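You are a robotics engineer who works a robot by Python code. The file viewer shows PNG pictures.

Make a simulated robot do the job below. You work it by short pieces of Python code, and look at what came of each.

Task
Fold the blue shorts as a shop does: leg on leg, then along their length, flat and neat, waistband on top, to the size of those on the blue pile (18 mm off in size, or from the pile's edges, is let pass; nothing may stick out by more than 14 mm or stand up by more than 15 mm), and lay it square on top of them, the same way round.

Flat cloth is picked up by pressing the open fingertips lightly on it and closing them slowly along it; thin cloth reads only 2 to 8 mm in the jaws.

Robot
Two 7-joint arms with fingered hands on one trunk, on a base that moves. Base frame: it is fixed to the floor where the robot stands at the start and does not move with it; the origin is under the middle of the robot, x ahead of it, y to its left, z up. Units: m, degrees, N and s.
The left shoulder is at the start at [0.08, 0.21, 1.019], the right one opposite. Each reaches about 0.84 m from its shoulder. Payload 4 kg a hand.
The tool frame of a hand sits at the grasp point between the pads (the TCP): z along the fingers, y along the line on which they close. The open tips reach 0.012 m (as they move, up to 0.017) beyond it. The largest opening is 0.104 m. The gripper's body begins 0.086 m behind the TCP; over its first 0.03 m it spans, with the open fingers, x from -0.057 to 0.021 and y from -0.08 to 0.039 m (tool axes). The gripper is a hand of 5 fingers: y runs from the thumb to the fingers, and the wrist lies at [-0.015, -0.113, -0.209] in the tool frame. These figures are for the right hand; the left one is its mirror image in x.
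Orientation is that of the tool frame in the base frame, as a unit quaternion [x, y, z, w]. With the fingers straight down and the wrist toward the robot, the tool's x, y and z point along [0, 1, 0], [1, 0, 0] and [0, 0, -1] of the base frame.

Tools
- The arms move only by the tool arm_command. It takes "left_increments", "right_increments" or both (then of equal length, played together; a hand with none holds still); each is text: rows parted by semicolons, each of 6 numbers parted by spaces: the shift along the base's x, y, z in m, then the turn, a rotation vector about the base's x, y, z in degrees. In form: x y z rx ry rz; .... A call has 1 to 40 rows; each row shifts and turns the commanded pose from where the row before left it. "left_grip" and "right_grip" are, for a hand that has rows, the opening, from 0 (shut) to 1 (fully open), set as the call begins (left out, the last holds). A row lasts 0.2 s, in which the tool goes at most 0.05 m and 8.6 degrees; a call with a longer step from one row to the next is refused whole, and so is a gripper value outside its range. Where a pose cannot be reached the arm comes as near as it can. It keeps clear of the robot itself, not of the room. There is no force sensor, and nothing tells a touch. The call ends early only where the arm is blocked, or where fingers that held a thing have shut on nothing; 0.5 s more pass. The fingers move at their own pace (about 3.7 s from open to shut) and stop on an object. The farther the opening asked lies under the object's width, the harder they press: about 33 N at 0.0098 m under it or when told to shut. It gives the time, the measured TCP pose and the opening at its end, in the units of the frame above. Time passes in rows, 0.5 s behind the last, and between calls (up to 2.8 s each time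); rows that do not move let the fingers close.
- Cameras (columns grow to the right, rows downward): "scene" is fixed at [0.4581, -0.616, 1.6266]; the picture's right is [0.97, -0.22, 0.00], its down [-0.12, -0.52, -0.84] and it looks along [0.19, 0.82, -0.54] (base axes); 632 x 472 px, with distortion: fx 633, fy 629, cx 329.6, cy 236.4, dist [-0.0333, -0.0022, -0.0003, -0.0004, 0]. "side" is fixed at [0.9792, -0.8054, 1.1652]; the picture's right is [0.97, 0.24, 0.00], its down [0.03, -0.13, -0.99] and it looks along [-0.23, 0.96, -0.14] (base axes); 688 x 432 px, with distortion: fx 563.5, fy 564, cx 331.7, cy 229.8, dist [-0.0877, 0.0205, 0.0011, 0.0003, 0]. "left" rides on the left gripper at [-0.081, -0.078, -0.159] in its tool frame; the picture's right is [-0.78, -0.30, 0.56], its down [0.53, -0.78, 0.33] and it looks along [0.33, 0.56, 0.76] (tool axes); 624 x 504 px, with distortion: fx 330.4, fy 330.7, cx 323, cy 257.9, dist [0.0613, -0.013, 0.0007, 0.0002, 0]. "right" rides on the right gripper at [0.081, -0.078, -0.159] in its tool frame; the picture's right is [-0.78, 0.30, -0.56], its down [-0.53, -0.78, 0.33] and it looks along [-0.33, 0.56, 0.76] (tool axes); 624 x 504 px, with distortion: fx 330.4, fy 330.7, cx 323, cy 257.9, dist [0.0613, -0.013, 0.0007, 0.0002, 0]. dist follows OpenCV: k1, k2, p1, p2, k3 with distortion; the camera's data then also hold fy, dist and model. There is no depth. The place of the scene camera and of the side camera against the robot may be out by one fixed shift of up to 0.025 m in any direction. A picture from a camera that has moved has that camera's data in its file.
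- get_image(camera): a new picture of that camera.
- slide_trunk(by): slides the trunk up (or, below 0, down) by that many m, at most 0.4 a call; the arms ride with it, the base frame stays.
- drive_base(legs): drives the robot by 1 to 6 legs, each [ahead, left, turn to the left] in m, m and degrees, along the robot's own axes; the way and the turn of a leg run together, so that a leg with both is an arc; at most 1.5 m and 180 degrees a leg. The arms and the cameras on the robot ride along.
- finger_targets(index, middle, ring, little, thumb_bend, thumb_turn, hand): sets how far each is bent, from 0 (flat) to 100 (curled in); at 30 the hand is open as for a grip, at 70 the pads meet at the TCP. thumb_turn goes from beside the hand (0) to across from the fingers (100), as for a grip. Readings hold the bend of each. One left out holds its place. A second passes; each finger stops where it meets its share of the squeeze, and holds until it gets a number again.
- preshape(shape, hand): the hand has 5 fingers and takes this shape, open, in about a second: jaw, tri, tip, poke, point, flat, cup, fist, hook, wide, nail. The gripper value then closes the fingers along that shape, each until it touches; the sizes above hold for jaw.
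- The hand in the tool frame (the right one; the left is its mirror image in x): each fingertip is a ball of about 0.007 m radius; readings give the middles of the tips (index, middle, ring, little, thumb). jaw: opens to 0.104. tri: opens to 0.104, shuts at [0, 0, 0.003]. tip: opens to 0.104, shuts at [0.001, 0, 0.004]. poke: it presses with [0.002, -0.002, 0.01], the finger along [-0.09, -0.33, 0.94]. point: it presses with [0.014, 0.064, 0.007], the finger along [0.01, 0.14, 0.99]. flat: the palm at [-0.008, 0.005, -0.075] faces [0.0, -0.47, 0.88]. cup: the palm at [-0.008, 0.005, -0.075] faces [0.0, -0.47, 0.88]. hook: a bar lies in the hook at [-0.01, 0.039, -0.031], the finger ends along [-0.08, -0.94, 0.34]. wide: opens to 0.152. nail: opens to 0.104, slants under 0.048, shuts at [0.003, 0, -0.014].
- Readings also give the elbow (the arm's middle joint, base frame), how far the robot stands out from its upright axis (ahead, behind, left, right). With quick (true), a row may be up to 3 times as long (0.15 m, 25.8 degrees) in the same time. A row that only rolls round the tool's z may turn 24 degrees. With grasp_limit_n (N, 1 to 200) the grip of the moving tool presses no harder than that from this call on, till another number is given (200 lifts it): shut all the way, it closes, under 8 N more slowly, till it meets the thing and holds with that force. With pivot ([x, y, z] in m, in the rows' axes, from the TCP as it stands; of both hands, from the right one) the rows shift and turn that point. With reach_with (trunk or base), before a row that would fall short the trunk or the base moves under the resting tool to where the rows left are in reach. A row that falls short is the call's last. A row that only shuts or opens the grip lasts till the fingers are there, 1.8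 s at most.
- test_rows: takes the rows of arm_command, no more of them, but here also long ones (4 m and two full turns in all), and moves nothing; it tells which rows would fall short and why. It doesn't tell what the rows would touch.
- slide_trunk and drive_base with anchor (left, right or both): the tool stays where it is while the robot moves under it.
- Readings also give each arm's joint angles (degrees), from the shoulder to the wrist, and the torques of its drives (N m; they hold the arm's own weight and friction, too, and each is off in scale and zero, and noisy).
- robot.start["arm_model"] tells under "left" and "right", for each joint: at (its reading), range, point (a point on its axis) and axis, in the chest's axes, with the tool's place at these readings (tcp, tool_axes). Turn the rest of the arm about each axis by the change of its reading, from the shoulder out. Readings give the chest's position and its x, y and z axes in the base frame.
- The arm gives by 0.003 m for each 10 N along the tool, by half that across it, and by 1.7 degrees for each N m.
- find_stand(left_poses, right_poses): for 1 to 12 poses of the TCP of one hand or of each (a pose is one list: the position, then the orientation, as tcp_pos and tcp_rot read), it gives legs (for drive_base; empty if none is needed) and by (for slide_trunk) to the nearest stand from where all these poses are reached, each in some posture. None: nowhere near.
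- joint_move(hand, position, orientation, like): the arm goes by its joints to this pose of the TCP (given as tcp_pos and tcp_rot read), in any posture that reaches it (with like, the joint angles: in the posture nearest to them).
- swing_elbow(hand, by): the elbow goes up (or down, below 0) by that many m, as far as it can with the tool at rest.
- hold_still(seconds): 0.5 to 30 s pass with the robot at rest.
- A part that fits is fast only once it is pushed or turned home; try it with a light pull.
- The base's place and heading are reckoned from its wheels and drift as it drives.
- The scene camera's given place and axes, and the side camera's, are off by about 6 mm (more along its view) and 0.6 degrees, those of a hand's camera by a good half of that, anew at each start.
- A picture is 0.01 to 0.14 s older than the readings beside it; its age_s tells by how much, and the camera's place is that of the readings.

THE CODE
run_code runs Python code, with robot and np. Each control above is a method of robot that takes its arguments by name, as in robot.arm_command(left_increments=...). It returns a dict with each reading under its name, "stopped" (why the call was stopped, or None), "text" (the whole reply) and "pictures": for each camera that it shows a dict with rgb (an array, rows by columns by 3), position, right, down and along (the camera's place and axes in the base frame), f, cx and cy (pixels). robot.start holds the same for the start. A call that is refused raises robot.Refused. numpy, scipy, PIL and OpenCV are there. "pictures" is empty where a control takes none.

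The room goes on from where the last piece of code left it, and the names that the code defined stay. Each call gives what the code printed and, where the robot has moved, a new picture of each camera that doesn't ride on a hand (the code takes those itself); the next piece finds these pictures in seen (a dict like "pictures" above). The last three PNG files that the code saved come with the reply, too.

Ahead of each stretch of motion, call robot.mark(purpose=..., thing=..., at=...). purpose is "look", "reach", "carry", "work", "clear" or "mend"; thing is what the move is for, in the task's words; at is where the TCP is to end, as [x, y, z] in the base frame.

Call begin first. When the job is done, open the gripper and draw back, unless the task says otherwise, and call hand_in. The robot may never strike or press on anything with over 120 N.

Request:
begin()

```text
The code runs in /workdir/runs/start0.
time_s: 0.0
left_tcp_pos: [0.3852, 0.4498, 0.927]
left_tcp_rot: [0.707, 0.707, -0.001, 0.0]
left_gripper_width: 0.1036
left_shape: jaw
left_bend: [30.0, 30.0, 30.0, 30.0, 30.0, 97.0]
left_fingertips: [[-0.0066, 0.058, 0.0026], [0.0111, 0.0581, 0.0042], [0.0284, 0.0606, 0.0003], [0.0431, 0.0564, -0.019], [0.0008, -0.0587, 0.0026]]
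left_joint angles: [90.4, 73.8, -46.2, 104.0, 79.0, -98.5, 2.3]
left_joint torques: [0.58, 10.7, 3.98, 0.45, -0.08, 0.92, 0.01]
left_elbow: [0.063, 0.494, 0.922]
right_tcp_pos: [0.4214, 0.0761, 0.9261]
right_tcp_rot: [0.707, 0.707, -0.001, 0.001]
right_gripper_width: 0.1036
right_shape: jaw
right_bend: [30.0, 30.0, 30.0, 30.0, 30.0, 97.0]
right_fingertips: [[0.0059, 0.0579, 0.0031], [-0.0107, 0.0586, 0.0042], [-0.028, 0.0597, 0.0], [-0.043, 0.0569, -0.0192], [0.0, -0.0589, 0.0023]]
right_joint angles: [-83.2, 73.2, 44.4, 96.3, -73.3, -98.3, 1.1]
right_joint torques: [-0.39, 14.5, -3.97, 2.04, 0.05, 0.59, -0.07]
right_elbow: [0.1, 0.073, 0.918]
trunk travel left (down, up): [-0.394, 0.446]
robot x, y, heading: [-0.0035, 0.0035, 0.1]
stands out: [0.5, 0.27, 0.56, 0.28]
chest position: [0.0016, 0.0022, 1.0188]
chest axes: [[1.0, 0.0, -0.0015], [0.0, 1.0, -0.0022], [0.0015, 0.0022, 1.0]]
at 0 s; pictures: scene, side
```

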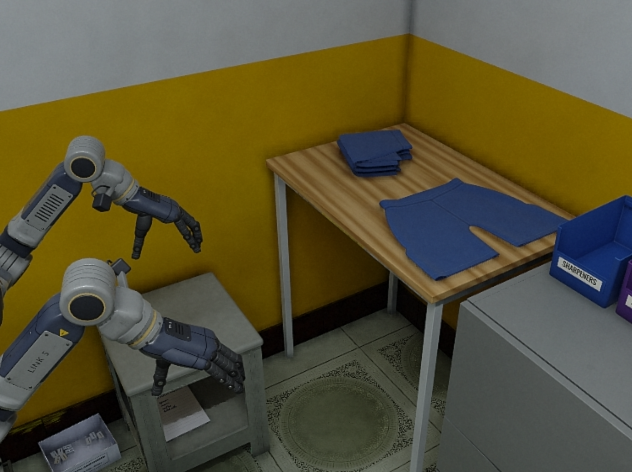

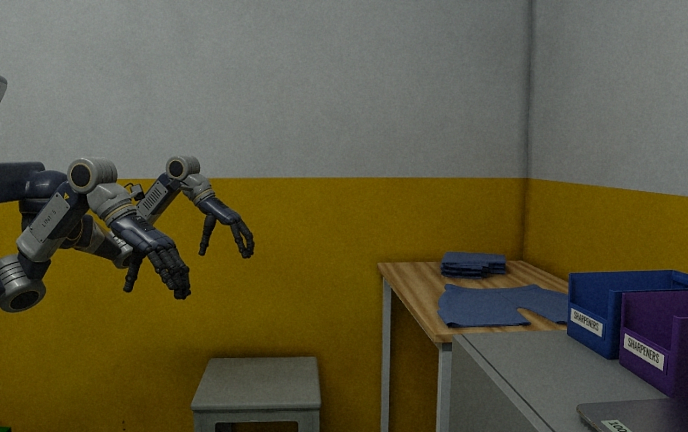

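```python
import numpy as np, cv2, json
from PIL import Image
print(robot.start.keys())
P=robot.start['pictures']
for k,v in P.items():
    print(k,{a:(b if a!='rgb' else b.shape) for a,b in v.items()})
print(robot.start['arm_model'])
def crop(p,x0,y0,x1,y1,s,name,gain=1.5):
    im=p['rgb'][y0:y1,x0:x1].astype(np.float32)*gain
    im=cv2.resize(np.clip(im,0,255).astype(np.uint8),None,fx=s,fy=s,interpolation=cv2.INTER_CUBIC)
    Image.fromarray(im).save(name)
crop(P['scene'],250,100,632,330,3,'a.png')
crop(P['side'],360,230,688,380,4,'b.png')
```

```text
dict_keys(['stopped', 'text', 'time_s', 'left_tcp_pos', 'left_tcp_rot', 'left_gripper_width', 'left_shape', 'left_bend', 'left_fingertips', 'left_joint angles', 'left_joint torques', 'left_elbow', 'right_tcp_pos', 'right_tcp_rot', 'right_gripper_width', 'right_shape', 'right_bend', 'right_fingertips', 'right_joint angles', 'right_joint torques', 'right_elbow', 'trunk travel left (down, up)', 'robot x, y, heading', 'stands out', 'chest position', 'chest axes', 'pictures', 'arm_model'])
scene {'position': array([ 0.4581, -0.616 ,  1.6266]), 'right': array([ 0.9749, -0.2226,  0.    ]), 'down': array([-0.1197, -0.5244, -0.843 ]), 'along': array([ 0.1876,  0.8219, -0.5379]), 'f': 633.0, 'cx': 329.6, 'cy': 236.4, 'fy': 629.0, 'dist': array([-0.0333, -0.0022, -0.0003, -0.0004,  0.    ]), 'model': 'radial', 'age_s': 0.079, 'rgb': (472, 632, 3)}
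right {'position': array([0.3427, 0.1589, 1.0846]), 'right': array([ 0.2959, -0.7763,  0.5566]), 'down': array([-0.7777, -0.5341, -0.3315]), 'along': array([ 0.5547, -0.3347, -0.7618]), 'f': 330.4, 'cx': 323.0, 'cy': 257.9, 'fy': 330.7, 'dist': array([ 0.0613, -0.013 ,  0.0007,  0.0002,  0.    ]), 'model': 'radial', 'age_s': 0.034, 'rgb': (504, 624, 3)}
left {'position': array([0.3062, 0.3688, 1.086 ]), 'right': array([-0.297 , -0.7758, -0.5568]), 'down': array([-0.7775,  0.5349, -0.3306]), 'along': array([ 0.5543,  0.3347, -0.7621]), 'f': 330.4, 'cx': 323.0, 'cy': 257.9, 'fy': 330.7, 'dist': array([ 0.0613, -0.013 ,  0.0007,  0.0002,  0.    ]), 'model': 'radial', 'age_s': 0.029, 'rgb': (504, 624, 3)}
side {'position': array([ 0.9792, -0.8054,  1.1652]), 'right': array([0.9719, 0.2352, 0.    ]), 'down': array([ 0.0319, -0.132 , -0.9907]), 'along': array([-0.233 ,  0.9629, -0.1358]), 'f': 563.5, 'cx': 331.7, 'cy': 229.8, 'fy': 564.0, 'dist': array([-0.0877,  0.0205,  0.0011,  0.0003,  0.    ]), 'model': 'radial', 'age_s': 0.078, 'rgb': (432, 688, 3)}
{'left': {'at': [90.43, 73.8, -46.19, 104.02, 78.97, -98.48, 2.32], 'range': [[-107.0, 107.0], [-66.0, 124.0], [-147.0, 147.0], [2.0, 147.0], [-164.0, 164.0], [-115.0, 115.0], [-172.0, 172.0]], 'point': [[0.0783, 0.2076, 0.0707], [0.0784, 0.2077, 0.0007], [0.0778, 0.2942, -0.0242], [0.062, 0.4921, -0.0957], [0.1258, 0.4685, -0.0251], [0.2685, 0.46, 0.1205], [0.3107, 0.4602, 0.0647]], 'axis': [[-0.0015, -0.0022, 1.0], [1.0, 0.0076, 0.0015], [0.0068, -0.9609, 0.2769], [0.6949, -0.1946, -0.6923], [-0.6993, 0.0414, -0.7136], [-0.0314, -0.9991, -0.0272], [-0.6031, -0.0027, 0.7976]], 'slides': [False, False, False, False, False, False, False], 'tcp': [0.3823, 0.4457, -0.0886], 'tool_axes': [[-0.0009, 1.0, 0.0028], [1.0, 0.0009, 0.0016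], [0.0016, 0.0028, -1.0]]}, 'right': {'at': [-83.22, 73.17, 44.36, 96.25, -73.28, -98.35, 1.08], 'range': [[-107.0, 107.0], [-66.0, 124.0], [-147.0, 147.0], [2.0, 147.0], [-164.0, 164.0], [-115.0, 115.0], [-172.0, 172.0]], 'point': [[0.0783, -0.2124, 0.0697], [0.0784, -0.2123, -0.0003], [0.0886, -0.1267, -0.0261], [0.0981, 0.0707, -0.1001], [0.1616, 0.0531, -0.0275], [0.3046, 0.0566, 0.1179], [0.3469, 0.0567, 0.0621]], 'axis': [[0.0015, 0.0022, -1.0], [0.993, -0.118, 0.0013], [0.1134, 0.9511, -0.2873], [0.6871, -0.2839, -0.6688], [0.7011, 0.0172, 0.7129], [0.0148, -0.9998, 0.0096], [0.6036, 0.0013, -0.7973]], 'slides': [False, False, False, False, False, False, False], 'tcp': [0.4186, 0.072, -0.091], 'tool_axes': [[0.0002, 1.0, 0.0018], [1.0, -0.0002, 0.0023], [0.0023, 0.0018, -1.0]]}}
at 0 s; pictures: a.png, b.png
```

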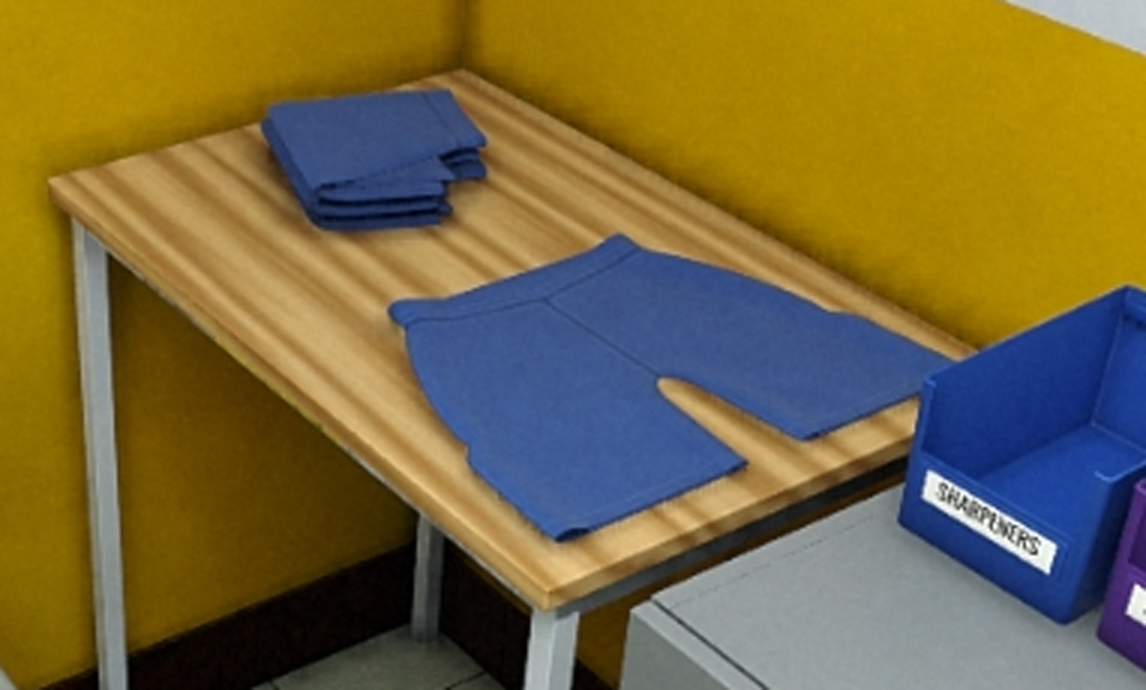

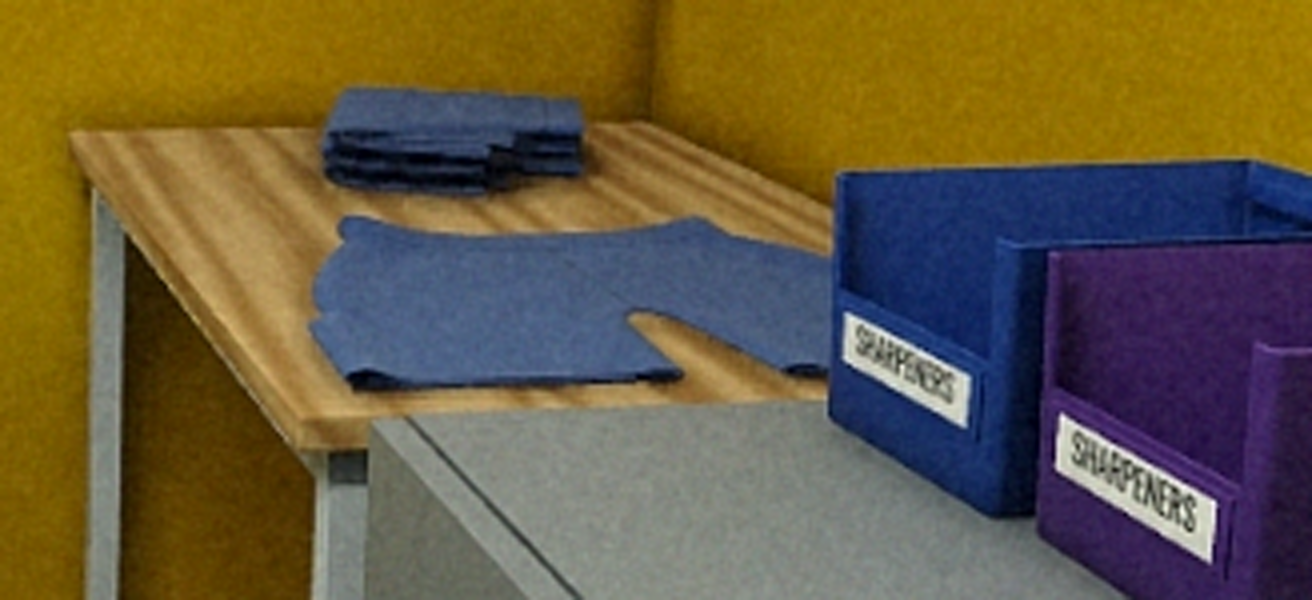

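```python
def KD(p):
    return np.array([[p['f'],0,p['cx']],[0,p.get('fy',p['f']),p['cy']],[0,0,1.]]),np.array(p['dist'],float)
def Rm(p):
    R=np.array([p['right'],p['down'],p['along']],float)
    u,s,vt=np.linalg.svd(R); return u@vt
def ray(p,uv):
    K,D=KD(p)
    n=cv2.undistortPoints(np.array(uv,float).reshape(-1,1,2),K,D).reshape(-1,2)
    d=np.c_[n,np.ones(len(n))]@Rm(p)
    return d/np.linalg.norm(d,axis=1)[:,None]
def onz(p,uv,z):
    d=ray(p,uv); o=np.array(p['position'])
    return o+d*((z-o[2])/d[:,2])[:,None]
def proj(p,X):
    K,D=KD(p); X=np.array(X,float).reshape(-1,3)
    c=(X-np.array(p['position']))@Rm(p).T
    return cv2.projectPoints(c.reshape(-1,1,3),np.zeros(3),np.zeros(3),K,D)[0].reshape(-1,2)
def tri(obs):
    A=np.zeros((3,3));b=np.zeros(3);L=[]
    for p,uv in obs:
        d=ray(p,uv)[0];o=np.array(p['position']);M=np.eye(3)-np.outer(d,d);A+=M;b+=M@o;L.append((M,o))
    X=np.linalg.solve(A,b)
    return X,[float(np.linalg.norm(M@(X-o))) for M,o in L]
np.set_printoptions(precision=4,suppress=True,linewidth=160)
def c2p(uv,x0,y0,s): return [(uv[0]+.5)/s-.5+x0,(uv[1]+.5)/s-.5+y0]
pts={'tab nl':((545,598),(303,422)),'tab fl':((52,180),(72,132)),'tab fr':((462,70),(648,122)),
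'hem1 out':((556,541),(355,390)),'hem1 in':((747,466),(684,378)),'crotch':((660,378),(630,312)),'hem2 in':((803,440),(785,375)),
'waist L':((391,303),(345,217)),'waist R':((621,234),(698,217)),'pile fl':((271,104),(347,88)),'pile wb near':((487,142),(584,128)),'pile nl':((313,190),(328,133))}
for k,(a,b) in pts.items():
    X,e=tri([(P['scene'],c2p(a,250,100,3)),(P['side'],c2p(b,360,230,4))]);print(k,X,np.round(e,4))
for c in ['left','right']: Image.fromarray(P[c]['rgb']).save(c+'.png')
```

```text
tab nl [0.9195 0.3988 0.7686] [0.0024 0.0024]
tab fl [0.6685 1.1761 0.7699] [0.0025 0.0025]
tab fr [1.1875 1.3859 0.762 ] [0.0032 0.0032]
hem1 out [0.9473 0.4549 0.7731] [0. 0.]
hem1 in [1.1334 0.5163 0.7734] [0.0005 0.0005]
crotch [1.1151 0.6511 0.7765] [0.0016 0.0016]
hem2 in [1.1942 0.5409 0.7725] [0.0008 0.0008]
waist L [0.9255 0.8125 0.789 ] [0.0021 0.0021]
waist R [1.1825 0.9001 0.7839] [0.0004 0.0004]
pile fl [0.9115 1.2165 0.8141] [0.0012 0.0012]
pile wb near [1.1082 1.0798 0.8114] [0.0024 0.0024]
pile nl [0.9036 1.0079 0.8122] [0.0021 0.0021]
at 0 s; pictures: left.png, right.png
```

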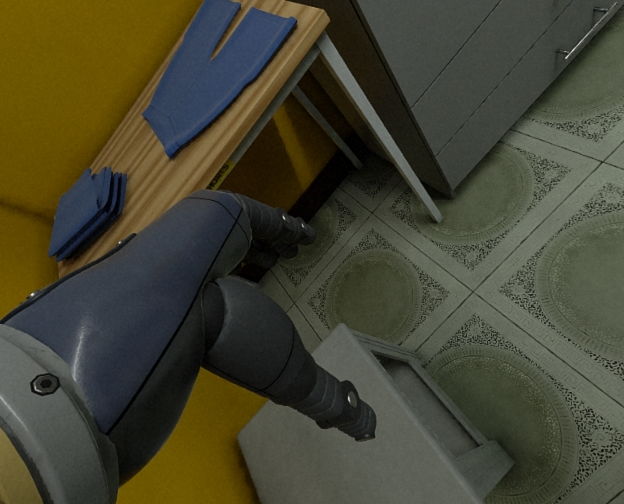

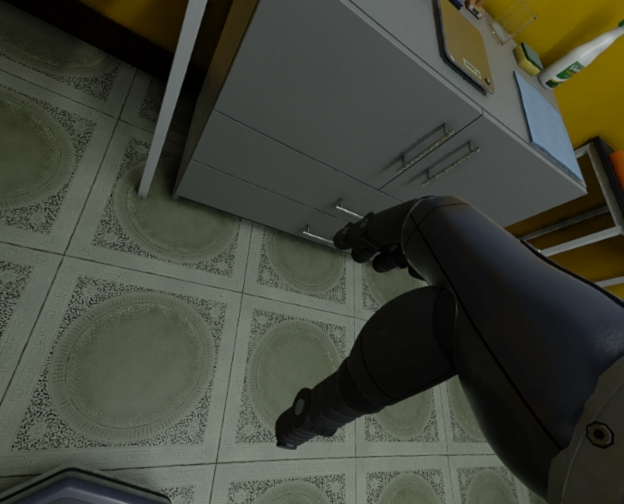

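```python
def ortho(p,z,x0,x1,y0,y1,res=0.001,T=None,gain=1.5,grid=0.05,name=None):
    # picture: up=+x(u), left=+y(v). T=(origin,angle) frame
    H=int(round((x1-x0)/res));W=int(round((y1-y0)/res))
    xs=x1-(np.arange(H)+.5)*res; ys=y1-(np.arange(W)+.5)*res
    X,Y=np.meshgrid(xs,ys,indexing='ij')
    Q=np.stack([X.ravel(),Y.ravel()],1)
    if T is not None:
        o,a=T;c,s=np.cos(np.radians(a)),np.sin(np.radians(a));Q=Q@np.array([[c,s],[-s,c]])+np.array(o)[:2]
    Q=np.c_[Q,np.full(len(Q),z)]
    cc=(Q-np.array(p['position']))@Rm(p).T
    K,D=KD(p);zz=np.maximum(cc[:,2],1e-3);x=cc[:,0]/zz;y=cc[:,1]/zz;r2=x*x+y*y
    f=1+D[0]*r2+D[1]*r2**2+D[4]*r2**3
    xd=x*f+2*D[2]*x*y+D[3]*(r2+2*x*x);yd=y*f+D[2]*(r2+2*y*y)+2*D[3]*x*y
    u=K[0,0]*xd+K[0,2];v=K[1,1]*yd+K[1,2];bad=(cc[:,2]<0.01)|(r2>3);u[bad]=-10
    im=cv2.remap(p['rgb'],u.reshape(H,W).astype(np.float32),v.reshape(H,W).astype(np.float32),cv2.INTER_CUBIC)
    im=np.clip(im.astype(np.float32)*gain,0,255).astype(np.uint8)
    if grid:
        ov=im.copy()
        for gx in np.arange(np.ceil(x0/grid),np.floor(x1/grid)+1)*grid:
            r=int(round((x1-gx)/res-.5));cv2.line(ov,(0,r),(W,r),(255,255,255),1)
        for gy in np.arange(np.ceil(y0/grid),np.floor(y1/grid)+1)*grid:
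            r=int(round((y1-gy)/res-.5));cv2.line(ov,(r,0),(r,H),(255,255,255),1)
        im=cv2.addWeighted(ov,.25,im,.75,0)
        for gx in np.arange(np.ceil(x0/grid),np.floor(x1/grid)+1)*grid:
            r=int(round((x1-gx)/res));cv2.putText(im,'%.2f'%gx,(2,r-2),0,.4,(255,255,0),1)
        for gy in np.arange(np.ceil(y0/grid),np.floor(y1/grid)+1)*grid:
            r=int(round((y1-gy)/res));cv2.putText(im,'%.2f'%gy,(r+2,12),0,.4,(255,255,0),1)
    if name: Image.fromarray(im).save(name)
    return im
TF=((0.9195,0.3988),18.0)
ortho(P['scene'],0.772,-0.05,0.65,-0.1,0.95,0.001,TF,name='a.png')
ortho(P['left'],0.772,-0.05,0.65,-0.1,0.95,0.001,TF,name='b.png')
S=P['scene'];D_=P['side']
for k,(a,b) in {'stool fr':((262,341),(320,404)),'stool br':((212,273),(317,357)),'stool fl':((127,394),(192,406)),'cab corner':((461,303),(453,335))}.items():
    print(k,tri([(S,a),(D_,b)]))
print(onz(S,[(289,354),(270,452),(440,470),(143,472)],0))
print(onz(P['right'],[(143,195),(176,198),(350,255),(75,470),(0,495),(168,498)],0))
print(onz(P['left'],[(438,220),(452,197),(624,25)],0))
print(onz(P['right'],[(586,190),(480,115),(262,0)],0.85))
```

```text
stool fr (array([0.5709, 0.7325, 0.4204]), [3.524297514563524e-05, 3.5242975145557855e-05])
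stool br (array([0.4598, 1.0975, 0.4226]), [0.004430514094448623, 0.004430514094449002])
stool fl (array([0.2104, 0.6061, 0.4264]), [0.00401604957550211, 0.0040160495755023696])
cab corner (array([0.9602, 0.3412, 0.7924]), [0.00015291099909939179, 0.00015291099909925694])
[[ 0.698   1.1094 -0.    ]
 [ 0.5647  0.6849 -0.    ]
 [ 1.057   0.5031  0.    ]
 [ 0.1786  0.6948  0.    ]]
[[ 0.9317  0.3554  0.    ]
 [ 0.9885  0.2757  0.    ]
 [ 1.2331 -0.4393  0.    ]
 [ 0.2356  0.0759  0.    ]
 [ 0.1658  0.1741  0.    ]
 [ 0.2353 -0.1521  0.    ]]
[[ 0.9462  0.3758  0.    ]
 [ 0.9948  0.2948  0.    ]
 [ 1.1752 -0.3681  0.    ]]
[[ 1.1656 -0.5664  0.85  ]
 [ 1.0033 -0.1449  0.85  ]
 [ 0.7615  0.239   0.85  ]]
at 0 s; pictures: a.png, b.png
```

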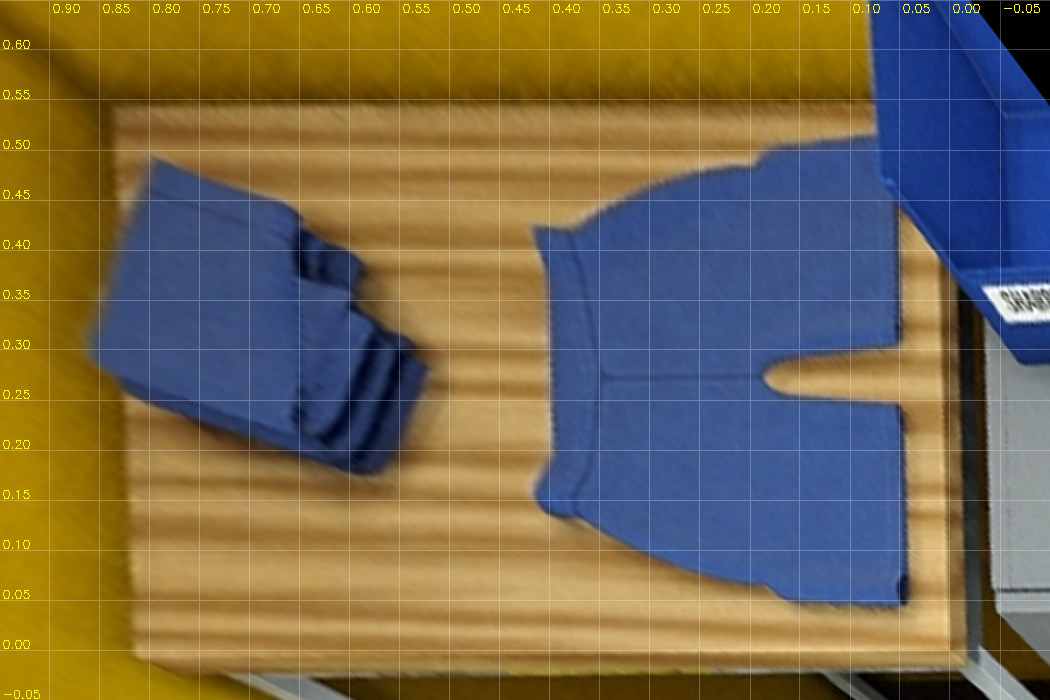

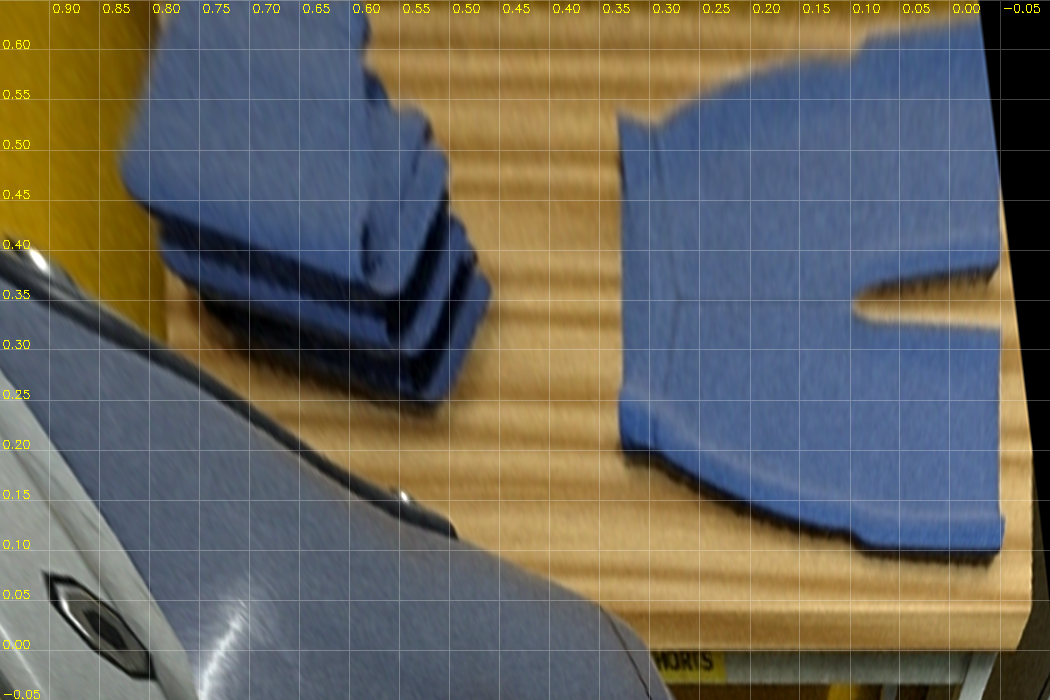

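```python
from scipy.spatial.transform import Rotation as Ro
def tips(r,h):
    return np.array(r[h+'_tcp_pos'])+Ro.from_quat(r[h+'_tcp_rot']).apply(np.array(r[h+'_fingertips']))
def cropm(p,x0,y0,x1,y1,s,name,X=None,gain=1.8,uv=None):
    im=p['rgb'][y0:y1,x0:x1].astype(np.float32)*gain
    im=cv2.resize(np.clip(im,0,255).astype(np.uint8),None,fx=s,fy=s,interpolation=cv2.INTER_CUBIC)
    if X is not None: uv=proj(p,X)
    if uv is not None:
        for i,(u,v) in enumerate(uv):
            c=(int(round((u-x0+.5)*s-.5)),int(round((v-y0+.5)*s-.5)))
            cv2.circle(im,c,3,(255,0,0),-1);cv2.putText(im,str(i),(c[0]+4,c[1]-4),0,.45,(255,255,0),1)
    if name: Image.fromarray(im).save(name)
    return im
r0=robot.start
X=np.r_[tips(r0,'left'),tips(r0,'right')]
cropm(S,110,190,270,410,4,'a.png',X,2.2)
cropm(D_,100,190,280,320,5,'b.png',X,2.2)
cropm(P['left'],30,0,350,290,3,'c.png',None,1.8)
```

```text
at 0 s; pictures: a.png, b.png, c.png
```

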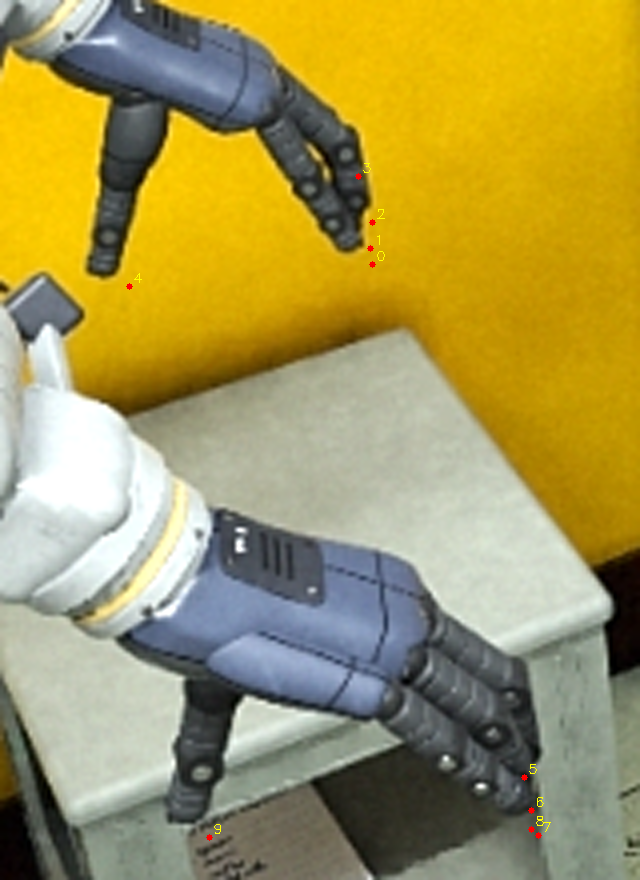

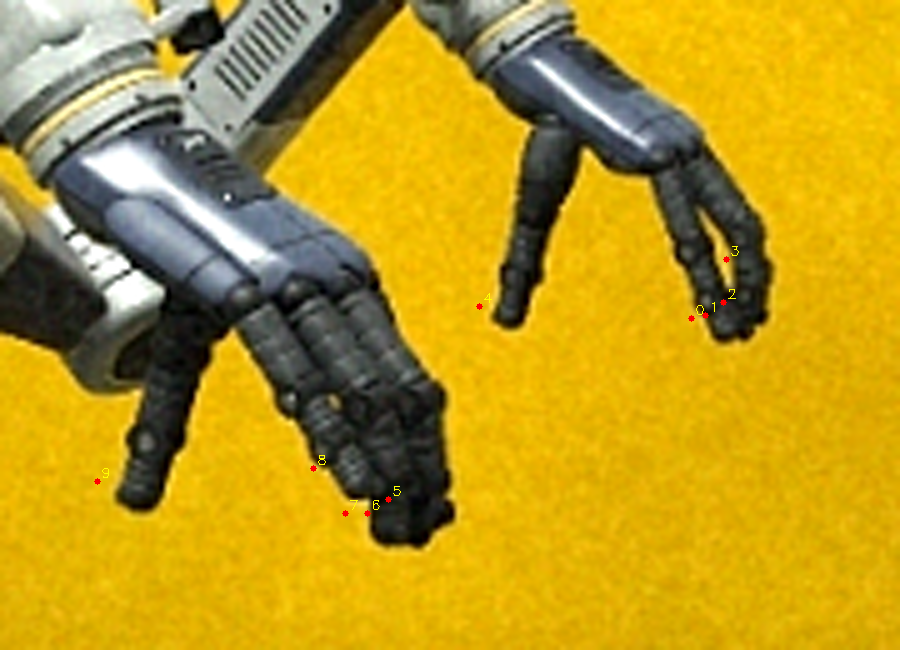

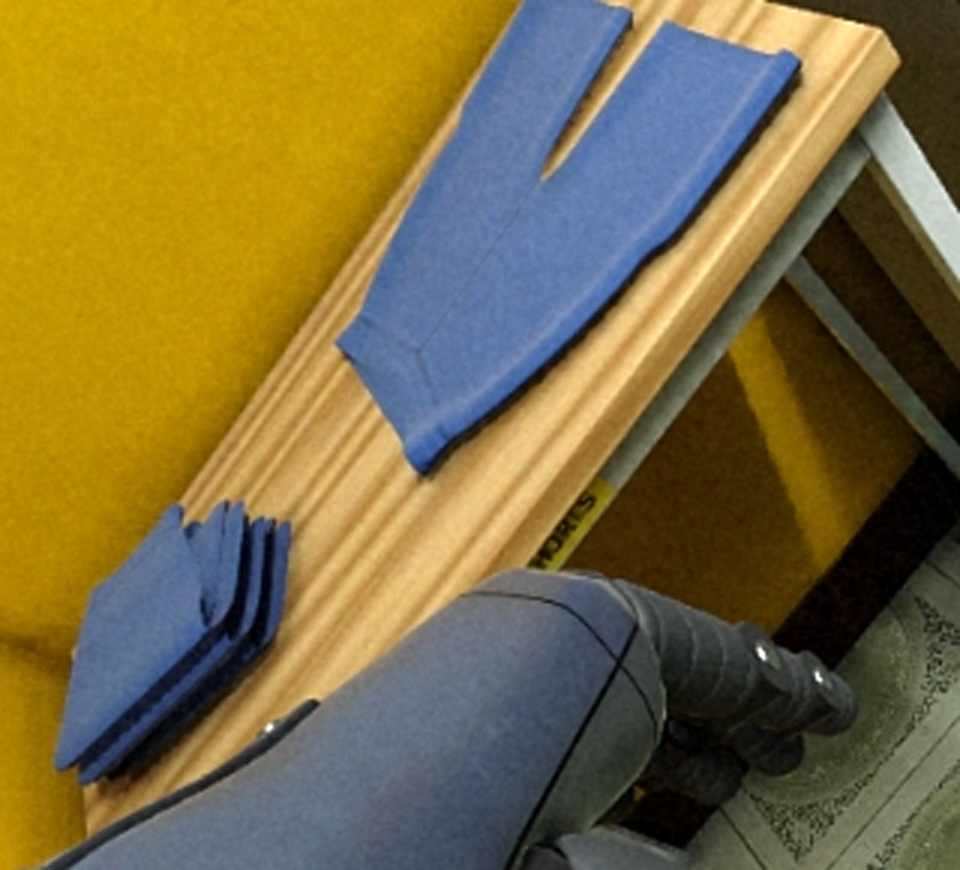

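```python
from scipy.optimize import least_squares
def adj(p,dt,dr):
    q=dict(p);R=Ro.from_rotvec(dr).as_matrix()
    q['position']=np.array(p['position'])+dt
    for k in('right','down','along'): q[k]=R@np.array(p[k])
    return q
known=[('scene',c2p((103,262),110,190,4),X[4]),('scene',c2p((347,238),110,190,4),X[0]),('scene',c2p((186,808),110,190,4),X[9]),
('side',c2p((510,313),100,190,5),X[4]),('side',c2p((138,492),100,190,5),X[9]),('side',c2p((723,325),100,190,5),X[0])]
lp={'tab nl':(881,29),'hem1 out':(799,66),'hem1 in':(668,21),'crotch':(541,180),'hem2 in':(630,14),'waist L':(424,472),'waist R':(337,343),'pile fl':(57,768),'pile wb near':(177,504)}
names=list(pts)
def unpack(x):
    return {'scene':adj(S,x[0:3]+x[3:6],x[6:9]),'side':adj(D_,x[0:3]+x[9:12],x[12:15]),'left':adj(P['left'],x[15:18],x[18:21])}
def res(x):
    C=unpack(x);r=[x[0:3]/.014,x[3:6]/.004,x[6:9]/np.radians(.4),x[9:12]/.004,x[12:15]/np.radians(.4),x[15:18]/.002,x[18:21]/np.radians(.25)]
    for c,uv,Xk in known: r.append((proj(C[c],Xk)[0]-uv)/1.0)
    for i,n in enumerate(names):
        Xk=x[21+3*i:24+3*i]
        r.append((proj(C['scene'],Xk)[0]-c2p(pts[n][0],250,100,3))/1.2)
        r.append((proj(C['side'],Xk)[0]-c2p(pts[n][1],360,230,4))/1.2)
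        if n in lp: r.append((proj(C['left'],Xk)[0]-c2p(lp[n],30,0,3))/1.2)
    return np.concatenate(r)
x0=np.r_[np.zeros(21),np.concatenate([tri([(S,c2p(pts[n][0],250,100,3)),(D_,c2p(pts[n][1],360,230,4))])[0] for n in names])]
sol=least_squares(res,x0,loss='soft_l1');x=sol.x
print(x[:21].reshape(-1,3),sol.cost)
for i,n in enumerate(names):print(n,x[21+3*i:24+3*i])
print(np.round(res(x)[21:],1))
CAL=x[:21].copy()
```

```text
[[-0.0006 -0.0073  0.0094]
 [ 0.0018 -0.0008 -0.0005]
 [-0.0133 -0.0005 -0.0093]
 [-0.0018  0.0002  0.0012]
 [ 0.0001 -0.0075  0.0087]
 [-0.0005  0.0003 -0.0009]
 [ 0.0015  0.0048  0.    ]] 11.502447520141295
tab nl [0.9134 0.3378 0.7985]
tab fl [0.6723 1.0541 0.8028]
tab fr [1.1564 1.2259 0.8035]
hem1 out [0.9382 0.3833 0.8057]
hem1 in [1.1144 0.4387 0.8072]
crotch [1.0972 0.5698 0.8081]
hem2 in [1.1715 0.4606 0.8074]
waist L [0.916  0.721  0.8152]
waist R [1.1581 0.7965 0.8173]
pile fl [0.9005 1.0818 0.8494]
pile wb near [1.086  0.9579 0.8466]
pile nl [0.8943 0.8978 0.8436]
[ 0.1 -0.2 -0.5  0.4  0.  -0.3  0.4  0.2 -0.2 -0.2 -0.1  0.8  0.8 -1.3 -0.3 -0.1  0.6  0.3 -0.   0.   0.1 -0.   0.3 -0.3 -0.3  0.3  0.6  0.4 -0.2 -0.8  0.1
  0.3  0.3  0.1 -0.2 -0.1 -0.   0.1 -0.8  0.3  0.7 -0.3  0.1 -0.1 -0.1  0.3  0.2 -0.4  0.1  0.1 -0.1  1.  -0.3  1.5 -2.7 -0.3 -0.6  0.2  0.4  0.2 -0.2 -0.2
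 -0.  -0.   0.1 -0.5  0.2  0.1  0.1 -0.5 -0.1 -0.   0.3  0.   0.1 -0.1 -0.1  0.1]
at 0 s; pictures: none, as the robot has not moved
```

```python
def cal(p,name):
    x=CAL
    if name=='scene': return adj(p,x[0:3]+x[3:6],x[6:9])
    if name=='side': return adj(p,x[0:3]+x[9:12],x[12:15])
    return p
C=unpack(CAL)
TF=((0.9134,0.3378),18.6)
def toT(X,T=None):
    o,a=T or TF;c,s=np.cos(np.radians(a)),np.sin(np.radians(a));X=np.array(X,float);Y=X.copy()
    Y[...,:2]=(X[...,:2]-np.array(o))@np.array([[c,-s],[s,c]]);return Y
def frT(X,T=None):
    o,a=T or TF;c,s=np.cos(np.radians(a)),np.sin(np.radians(a));X=np.array(X,float);Y=X.copy()
    Y[...,:2]=X[...,:2]@np.array([[c,s],[-s,c]])+np.array(o);return Y
ortho(C['scene'],0.806,-0.05,0.6,-0.1,0.85,0.001,TF,name='a.png')
ortho(C['scene'],0.846,0.1,0.5,0.4,0.85,0.0005,TF,name='b.png')
for k,(a,b) in {'stool fr':((262,341),(320,404)),'stool br':((212,273),(317,357)),'stool fl':((127,394),(192,406)),'cab corner':((461,303),(453,335)),'bin':((551,273),(567,335)),'bin top':((558,228),(569,274))}.items():
    Xk,e=tri([(C['scene'],a),(C['side'],b)]);print(k,Xk,toT(Xk),e)
print(toT(onz(P['right'],[(143,195),(176,198),(350,255),(75,470),(0,495),(168,498)],0)))
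print(toT([[0,0,0]]))
ortho(P['left'],0.0,-1.1,0.5,-0.6,1.0,0.002,TF,name='c.png',grid=.1)
```

```text
stool fr [0.5799 0.6518 0.4624] [-0.2159  0.404   0.4624] [0.00012969300759966277, 0.0001296930075998888]
stool br [0.4754 0.9871 0.4696] [-0.208   0.7551  0.4696] [0.002571582877916059, 0.002571582877916122]
stool fl [0.2303 0.5429 0.4589] [-0.582   0.4122  0.4589] [0.0022364946700237126, 0.002236494670023721]
cab corner [0.952  0.2829 0.8197] [ 0.019  -0.0644  0.8197] [0.0002800209553046993, 0.0002800209553043568]
bin [1.1748 0.3234 0.8261] [ 0.2432 -0.097   0.8261] [0.00300374739610693, 0.003003747396106771]
bin top [1.1676 0.3234 0.9459] [ 0.2363 -0.0948  0.9459] [0.0007695763028072712, 0.0007695763028070885]
[[ 0.0229  0.0108  0.    ]
 [ 0.0514 -0.0828  0.    ]
 [ 0.0551 -0.8385  0.    ]
 [-0.726  -0.032   0.    ]
 [-0.7608  0.0834  0.    ]
 [-0.7989 -0.248   0.    ]]
[[-0.9734 -0.0288  0.    ]]
at 0 s; pictures: a.png, b.png, c.png
```

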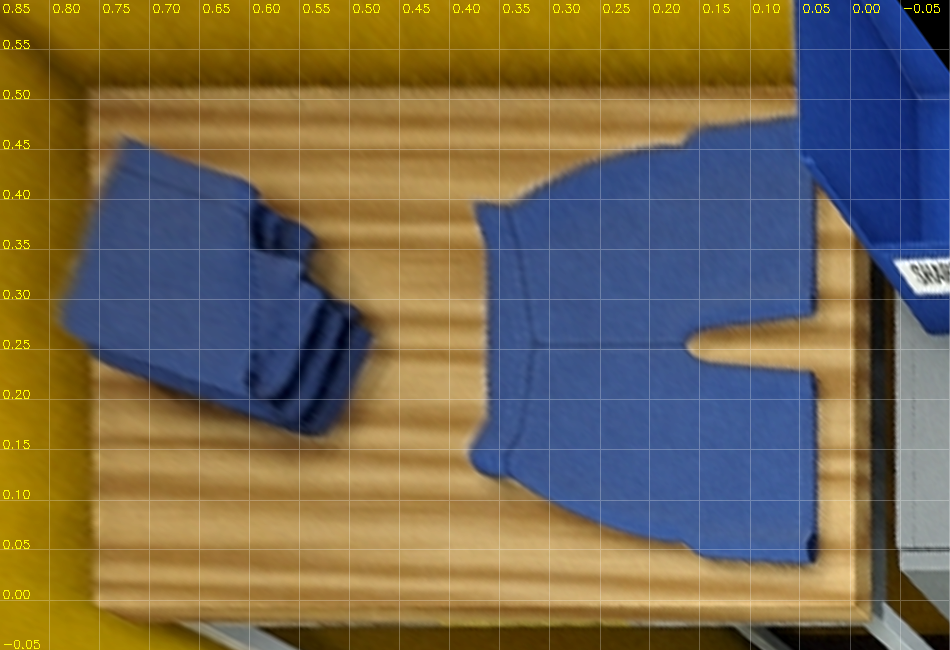

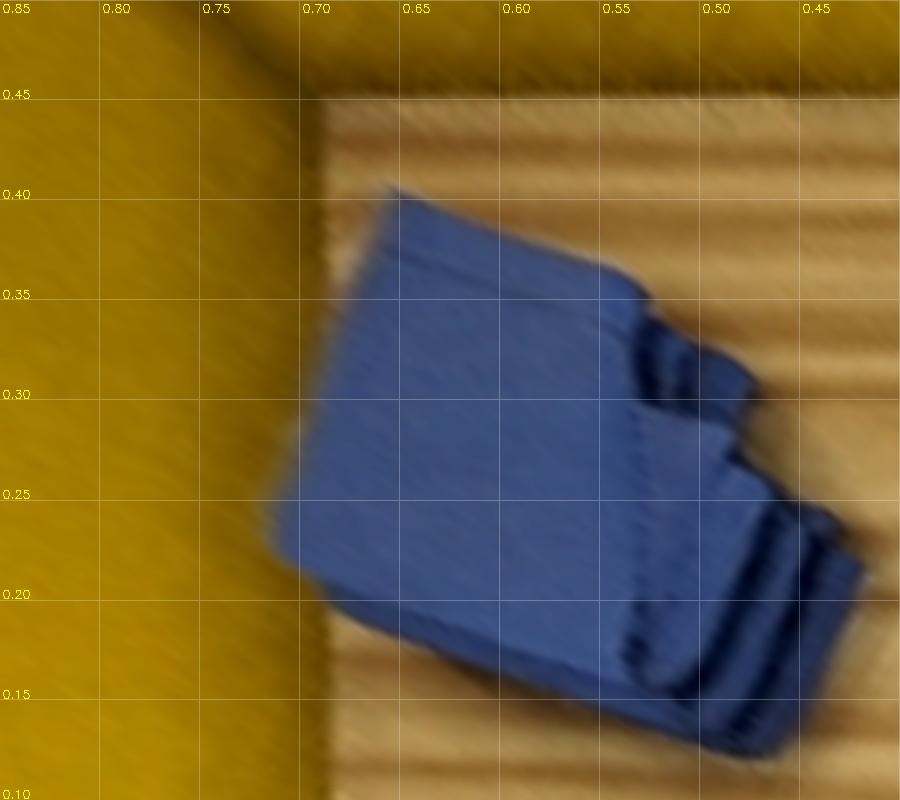

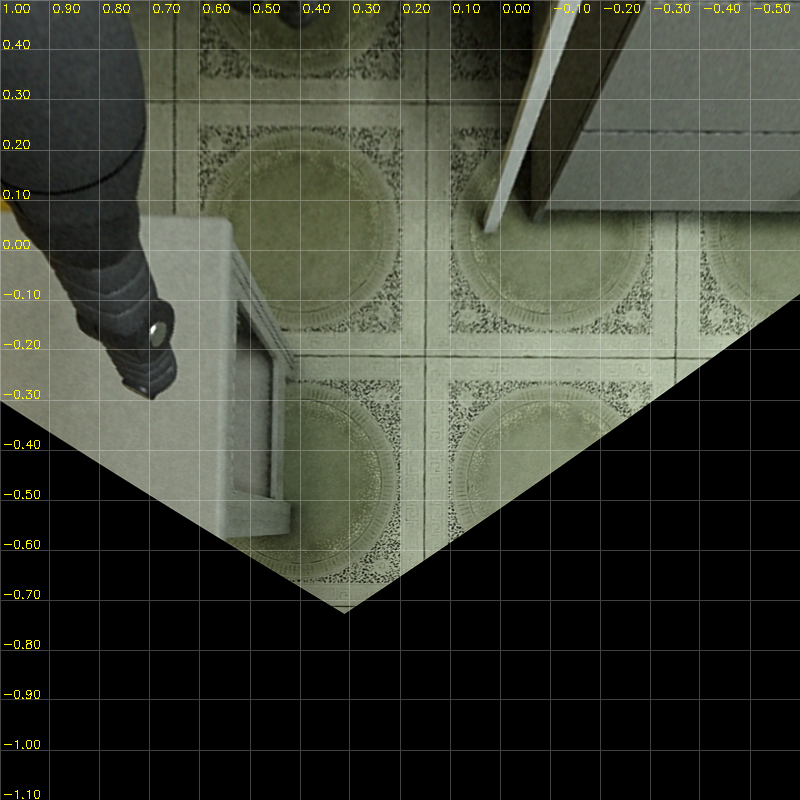

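```python
def leg_to(cur,goal):
    x,y,h=cur;dx,dy=goal[0]-x,goal[1]-y;c,s=np.cos(np.radians(h)),np.sin(np.radians(h))
    a,l=c*dx+s*dy,-s*dx+c*dy;th=np.radians(goal[2]-h)
    if abs(th)>1e-4:
        V=np.array([[np.sin(th),-(1-np.cos(th))],[1-np.cos(th),np.sin(th)]])/th
        a,l=np.linalg.solve(V,[a,l])
    return [float(a),float(l),float(np.degrees(th))]
G=frT([-0.295,0.088]);print(G)
mid=frT([-0.62,0.02])
l1=leg_to(r0['robot x, y, heading'],[mid[0],mid[1],28.6]);print(mid,l1)
robot.mark(purpose='reach',thing='blue shorts',at=[float(v) for v in frT([0.10,0.23,0.926])])
r=robot.drive_base(legs=[l1]);print(r['text'])
```

```text
[0.6057 0.3271]
[0.3194 0.159 ] [0.35501841938288586, 0.07135218146209676, 28.500000000000004]
time_s: 2.8
left_tcp_pos: [0.4443, 0.7297, 0.9267]
left_tcp_rot: [0.514, 0.858, -0.002, 0.001]
left_gripper_width: 0.1036
left_shape: jaw
left_bend: [30.0, 30.0, 30.0, 30.0, 30.0, 97.0]
left_fingertips: [[-0.0066, 0.058, 0.0026], [0.0111, 0.0581, 0.0042], [0.0284, 0.0606, 0.0003], [0.0431, 0.0564, -0.019], [0.0008, -0.0587, 0.0026]]
left_joint angles: [90.4, 73.8, -46.2, 103.9, 79.0, -98.5, 2.3]
left_joint torques: [0.74, 10.96, 4.07, 0.69, -0.02, 0.84, 0.03]
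left_elbow: [0.14, 0.616, 0.922]
right_tcp_pos: [0.653, 0.4176, 0.9259]
right_tcp_rot: [0.514, 0.858, -0.002, 0.001]
right_gripper_width: 0.1036
right_shape: jaw
right_bend: [30.0, 30.0, 30.0, 30.0, 30.0, 97.0]
right_fingertips: [[0.0059, 0.0579, 0.0031], [-0.0107, 0.0586, 0.0042], [-0.028, 0.0597, 0.0], [-0.043, 0.0569, -0.0192], [0.0, -0.0589, 0.0023]]
right_joint angles: [-83.2, 73.2, 44.4, 96.1, -73.3, -98.4, 1.1]
right_joint torques: [-0.63, 15.12, -3.9, 2.44, -0.04, 0.49, -0.1]
right_elbow: [0.371, 0.262, 0.919]
trunk travel left (down, up): [-0.394, 0.446]
robot x, y, heading: [0.3156, 0.1482, 28.1]
stands out: [0.5, 0.27, 0.56, 0.28]
chest position: [0.3179, 0.1539, 1.0188]
chest axes: [[0.8813, 0.4725, -0.0019], [-0.4725, 0.8813, -0.0023], [0.0006, 0.0029, 1.0]]
at 3 s; pictures: scene, side
```

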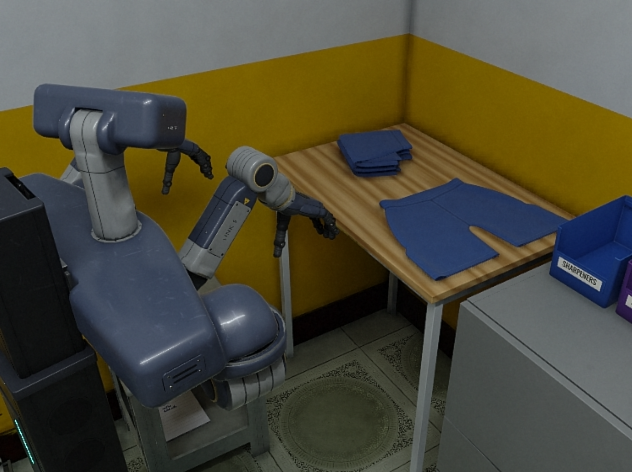

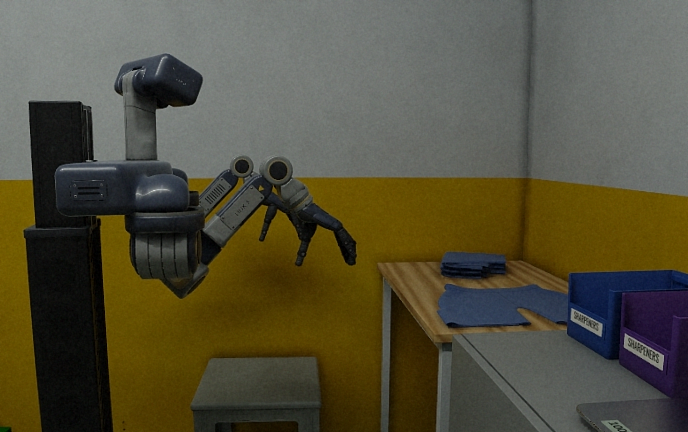

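```python
def shot(c):
    g=robot.get_image(camera=c);p=g['pictures'][c];return p
def save(p,name,gain=1.5,s=1.6):
    im=np.clip(p['rgb'].astype(np.float32)*gain,0,255).astype(np.uint8)
    Image.fromarray(cv2.resize(im,None,fx=s,fy=s,interpolation=cv2.INTER_CUBIC)).save(name)
L1=shot('left');R1=shot('right');r1=r;S1=seen['scene'];D1=seen['side']
save(L1,'a.png');save(R1,'b.png')
ortho(L1,0.46,-0.7,0.2,0.1,0.9,0.001,TF,name='c.png')
```

```text
at 3 s; pictures: a.png, b.png, c.png
```

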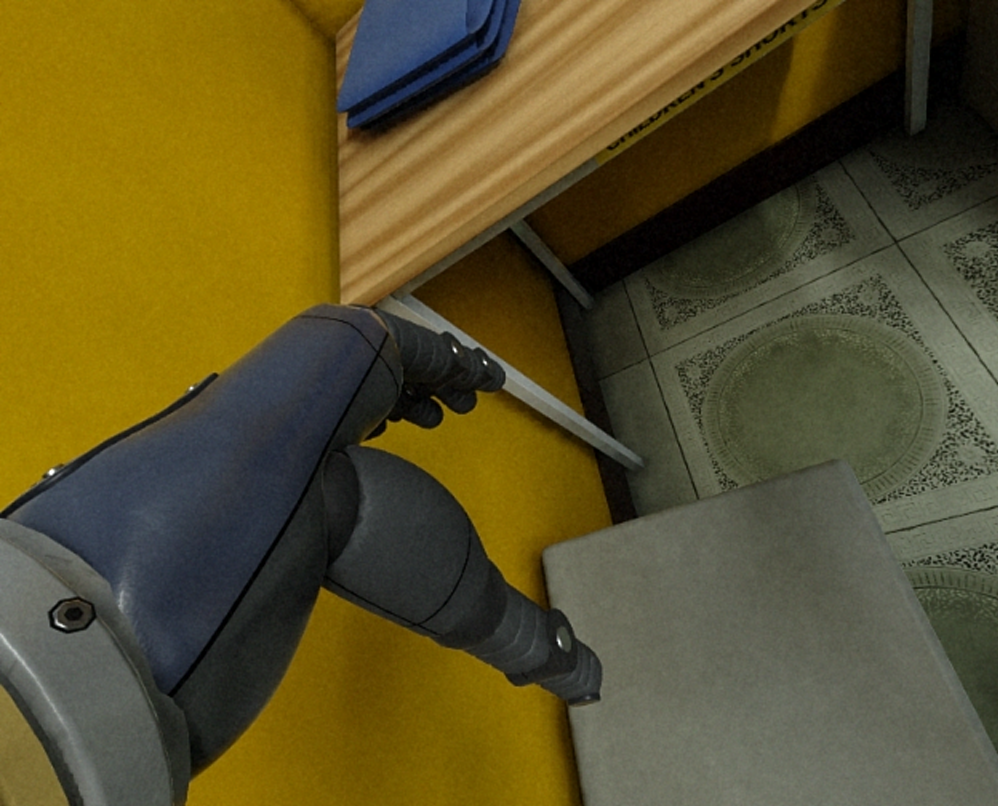

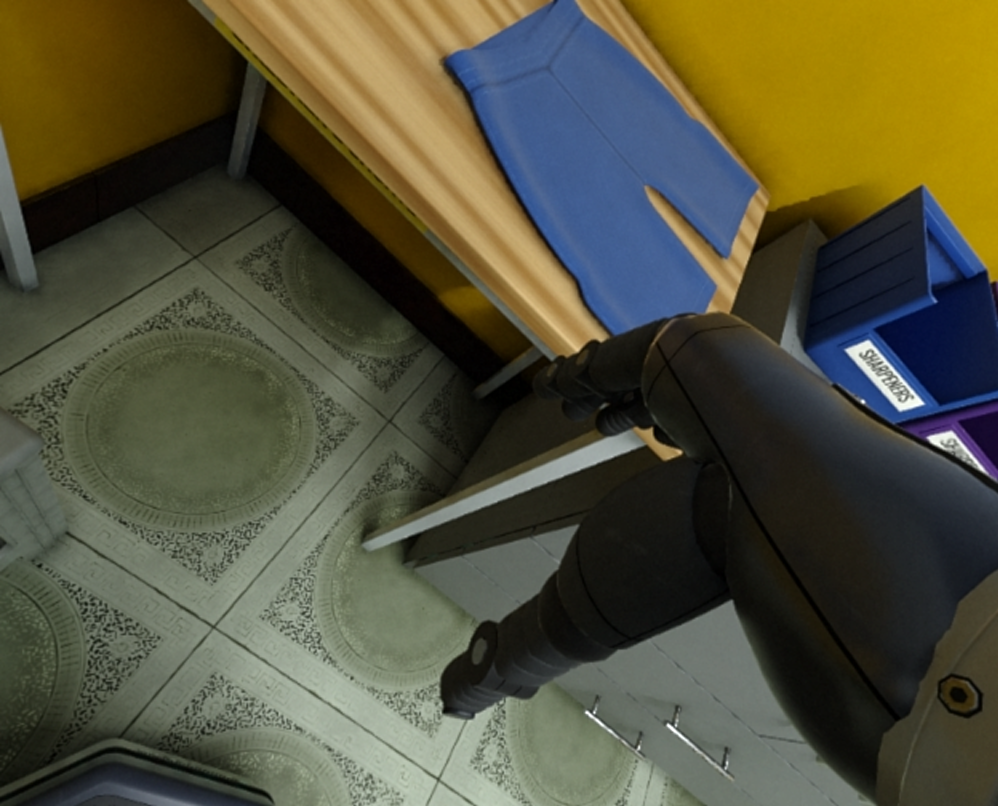

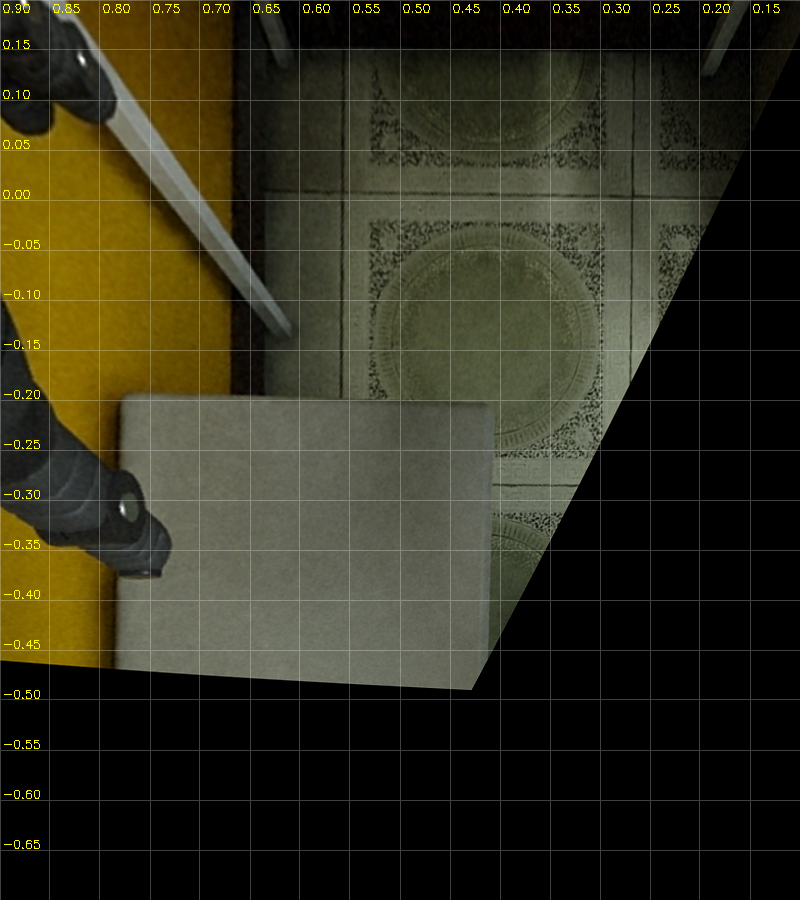

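```python
AM=robot.start['arm_model']
def fk(h,q,full=False):
    m=AM[h];R=np.eye(3);t=np.zeros(3);ptsj=[];axs=[]
    for i in range(7):
        a=np.array(m['axis'][i]);a=a/np.linalg.norm(a);p=np.array(m['point'][i])
        ptsj.append(R@p+t);axs.append(R@a)
        Ri=Ro.from_rotvec(a*np.radians(q[i]-m['at'][i])).as_matrix()
        t=t+R@(p-Ri@p);R=R@Ri
    T=R@np.array(m['tcp'])+t;Rt=R@np.array(m['tool_axes']).T
    return (T,Rt,np.array(ptsj),np.array(axs)) if full else (T,Rt)
for h in('left','right'):
    m=AM[h];pp=np.array(m['point']);print(np.linalg.norm(pp[3]-pp[1]),np.linalg.norm(pp[5]-pp[3]))
    for e in(2,10,20,30,40):
        q=list(m['at']);q[3]=e;_,_,pj,_=fk(h,q,True);print(e,np.linalg.norm(pj[5]-pj[1]))
    print(np.array(m['tool_axes'])@(pp[5]-np.array(m['tcp'])))
def pc(uv): return c2p(uv,0,0,1.6)
print(toT(onz(R1,[pc((365,547)),pc((412,567)),pc((30,288)),pc((238,178)),pc((480,397)),pc((66,533))],0)))
for z in(0.15,0.2,0.25,0.3):
    B=onz(P['right'],[(75,468),(0,493),(168,496)],z);print(z,B[:,:2]-[-0.0035,0.0035])
ortho(R1,0.806,-0.05,0.6,-0.1,0.5,0.0007,TF,name='a.png')
ortho(cal(S1,'scene'),0.806,-0.05,0.6,-0.1,0.5,0.0007,TF,name='b.png')
```

```text
0.3007412176606326 0.30069103744541503
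2 0.5993113726446504
10 0.5943312787505198
20 0.5840385221177823
30 0.5693008797737056
40 0.5502305140828999
[ 0.015  -0.1135 -0.2092]
0.30072766750001567 0.30060781759628274
2 0.5992154880857754
10 0.5942366576427889
20 0.5839461277476318
30 0.5692114154347931
40 0.5501446607789299
[-0.015  -0.1135 -0.2092]
[[ 0.0253  0.0116  0.    ]
 [ 0.0509 -0.095   0.    ]
 [ 0.0405  0.7269  0.    ]
 [ 0.5011  0.7242  0.    ]
 [ 0.5018 -0.0041  0.    ]
 [-0.2215  0.4004  0.    ]]
0.15 [[ 0.2567  0.0859]
 [ 0.1962  0.1705]
 [ 0.2568 -0.1106]]
0.2 [[ 0.2615  0.0896]
 [ 0.2043  0.1697]
 [ 0.2616 -0.0964]]
0.25 [[ 0.2663  0.0934]
 [ 0.2123  0.1689]
 [ 0.2664 -0.0822]]
0.3 [[ 0.2711  0.0971]
 [ 0.2203  0.1681]
 [ 0.2711 -0.0679]]
at 3 s; pictures: a.png, b.png
```

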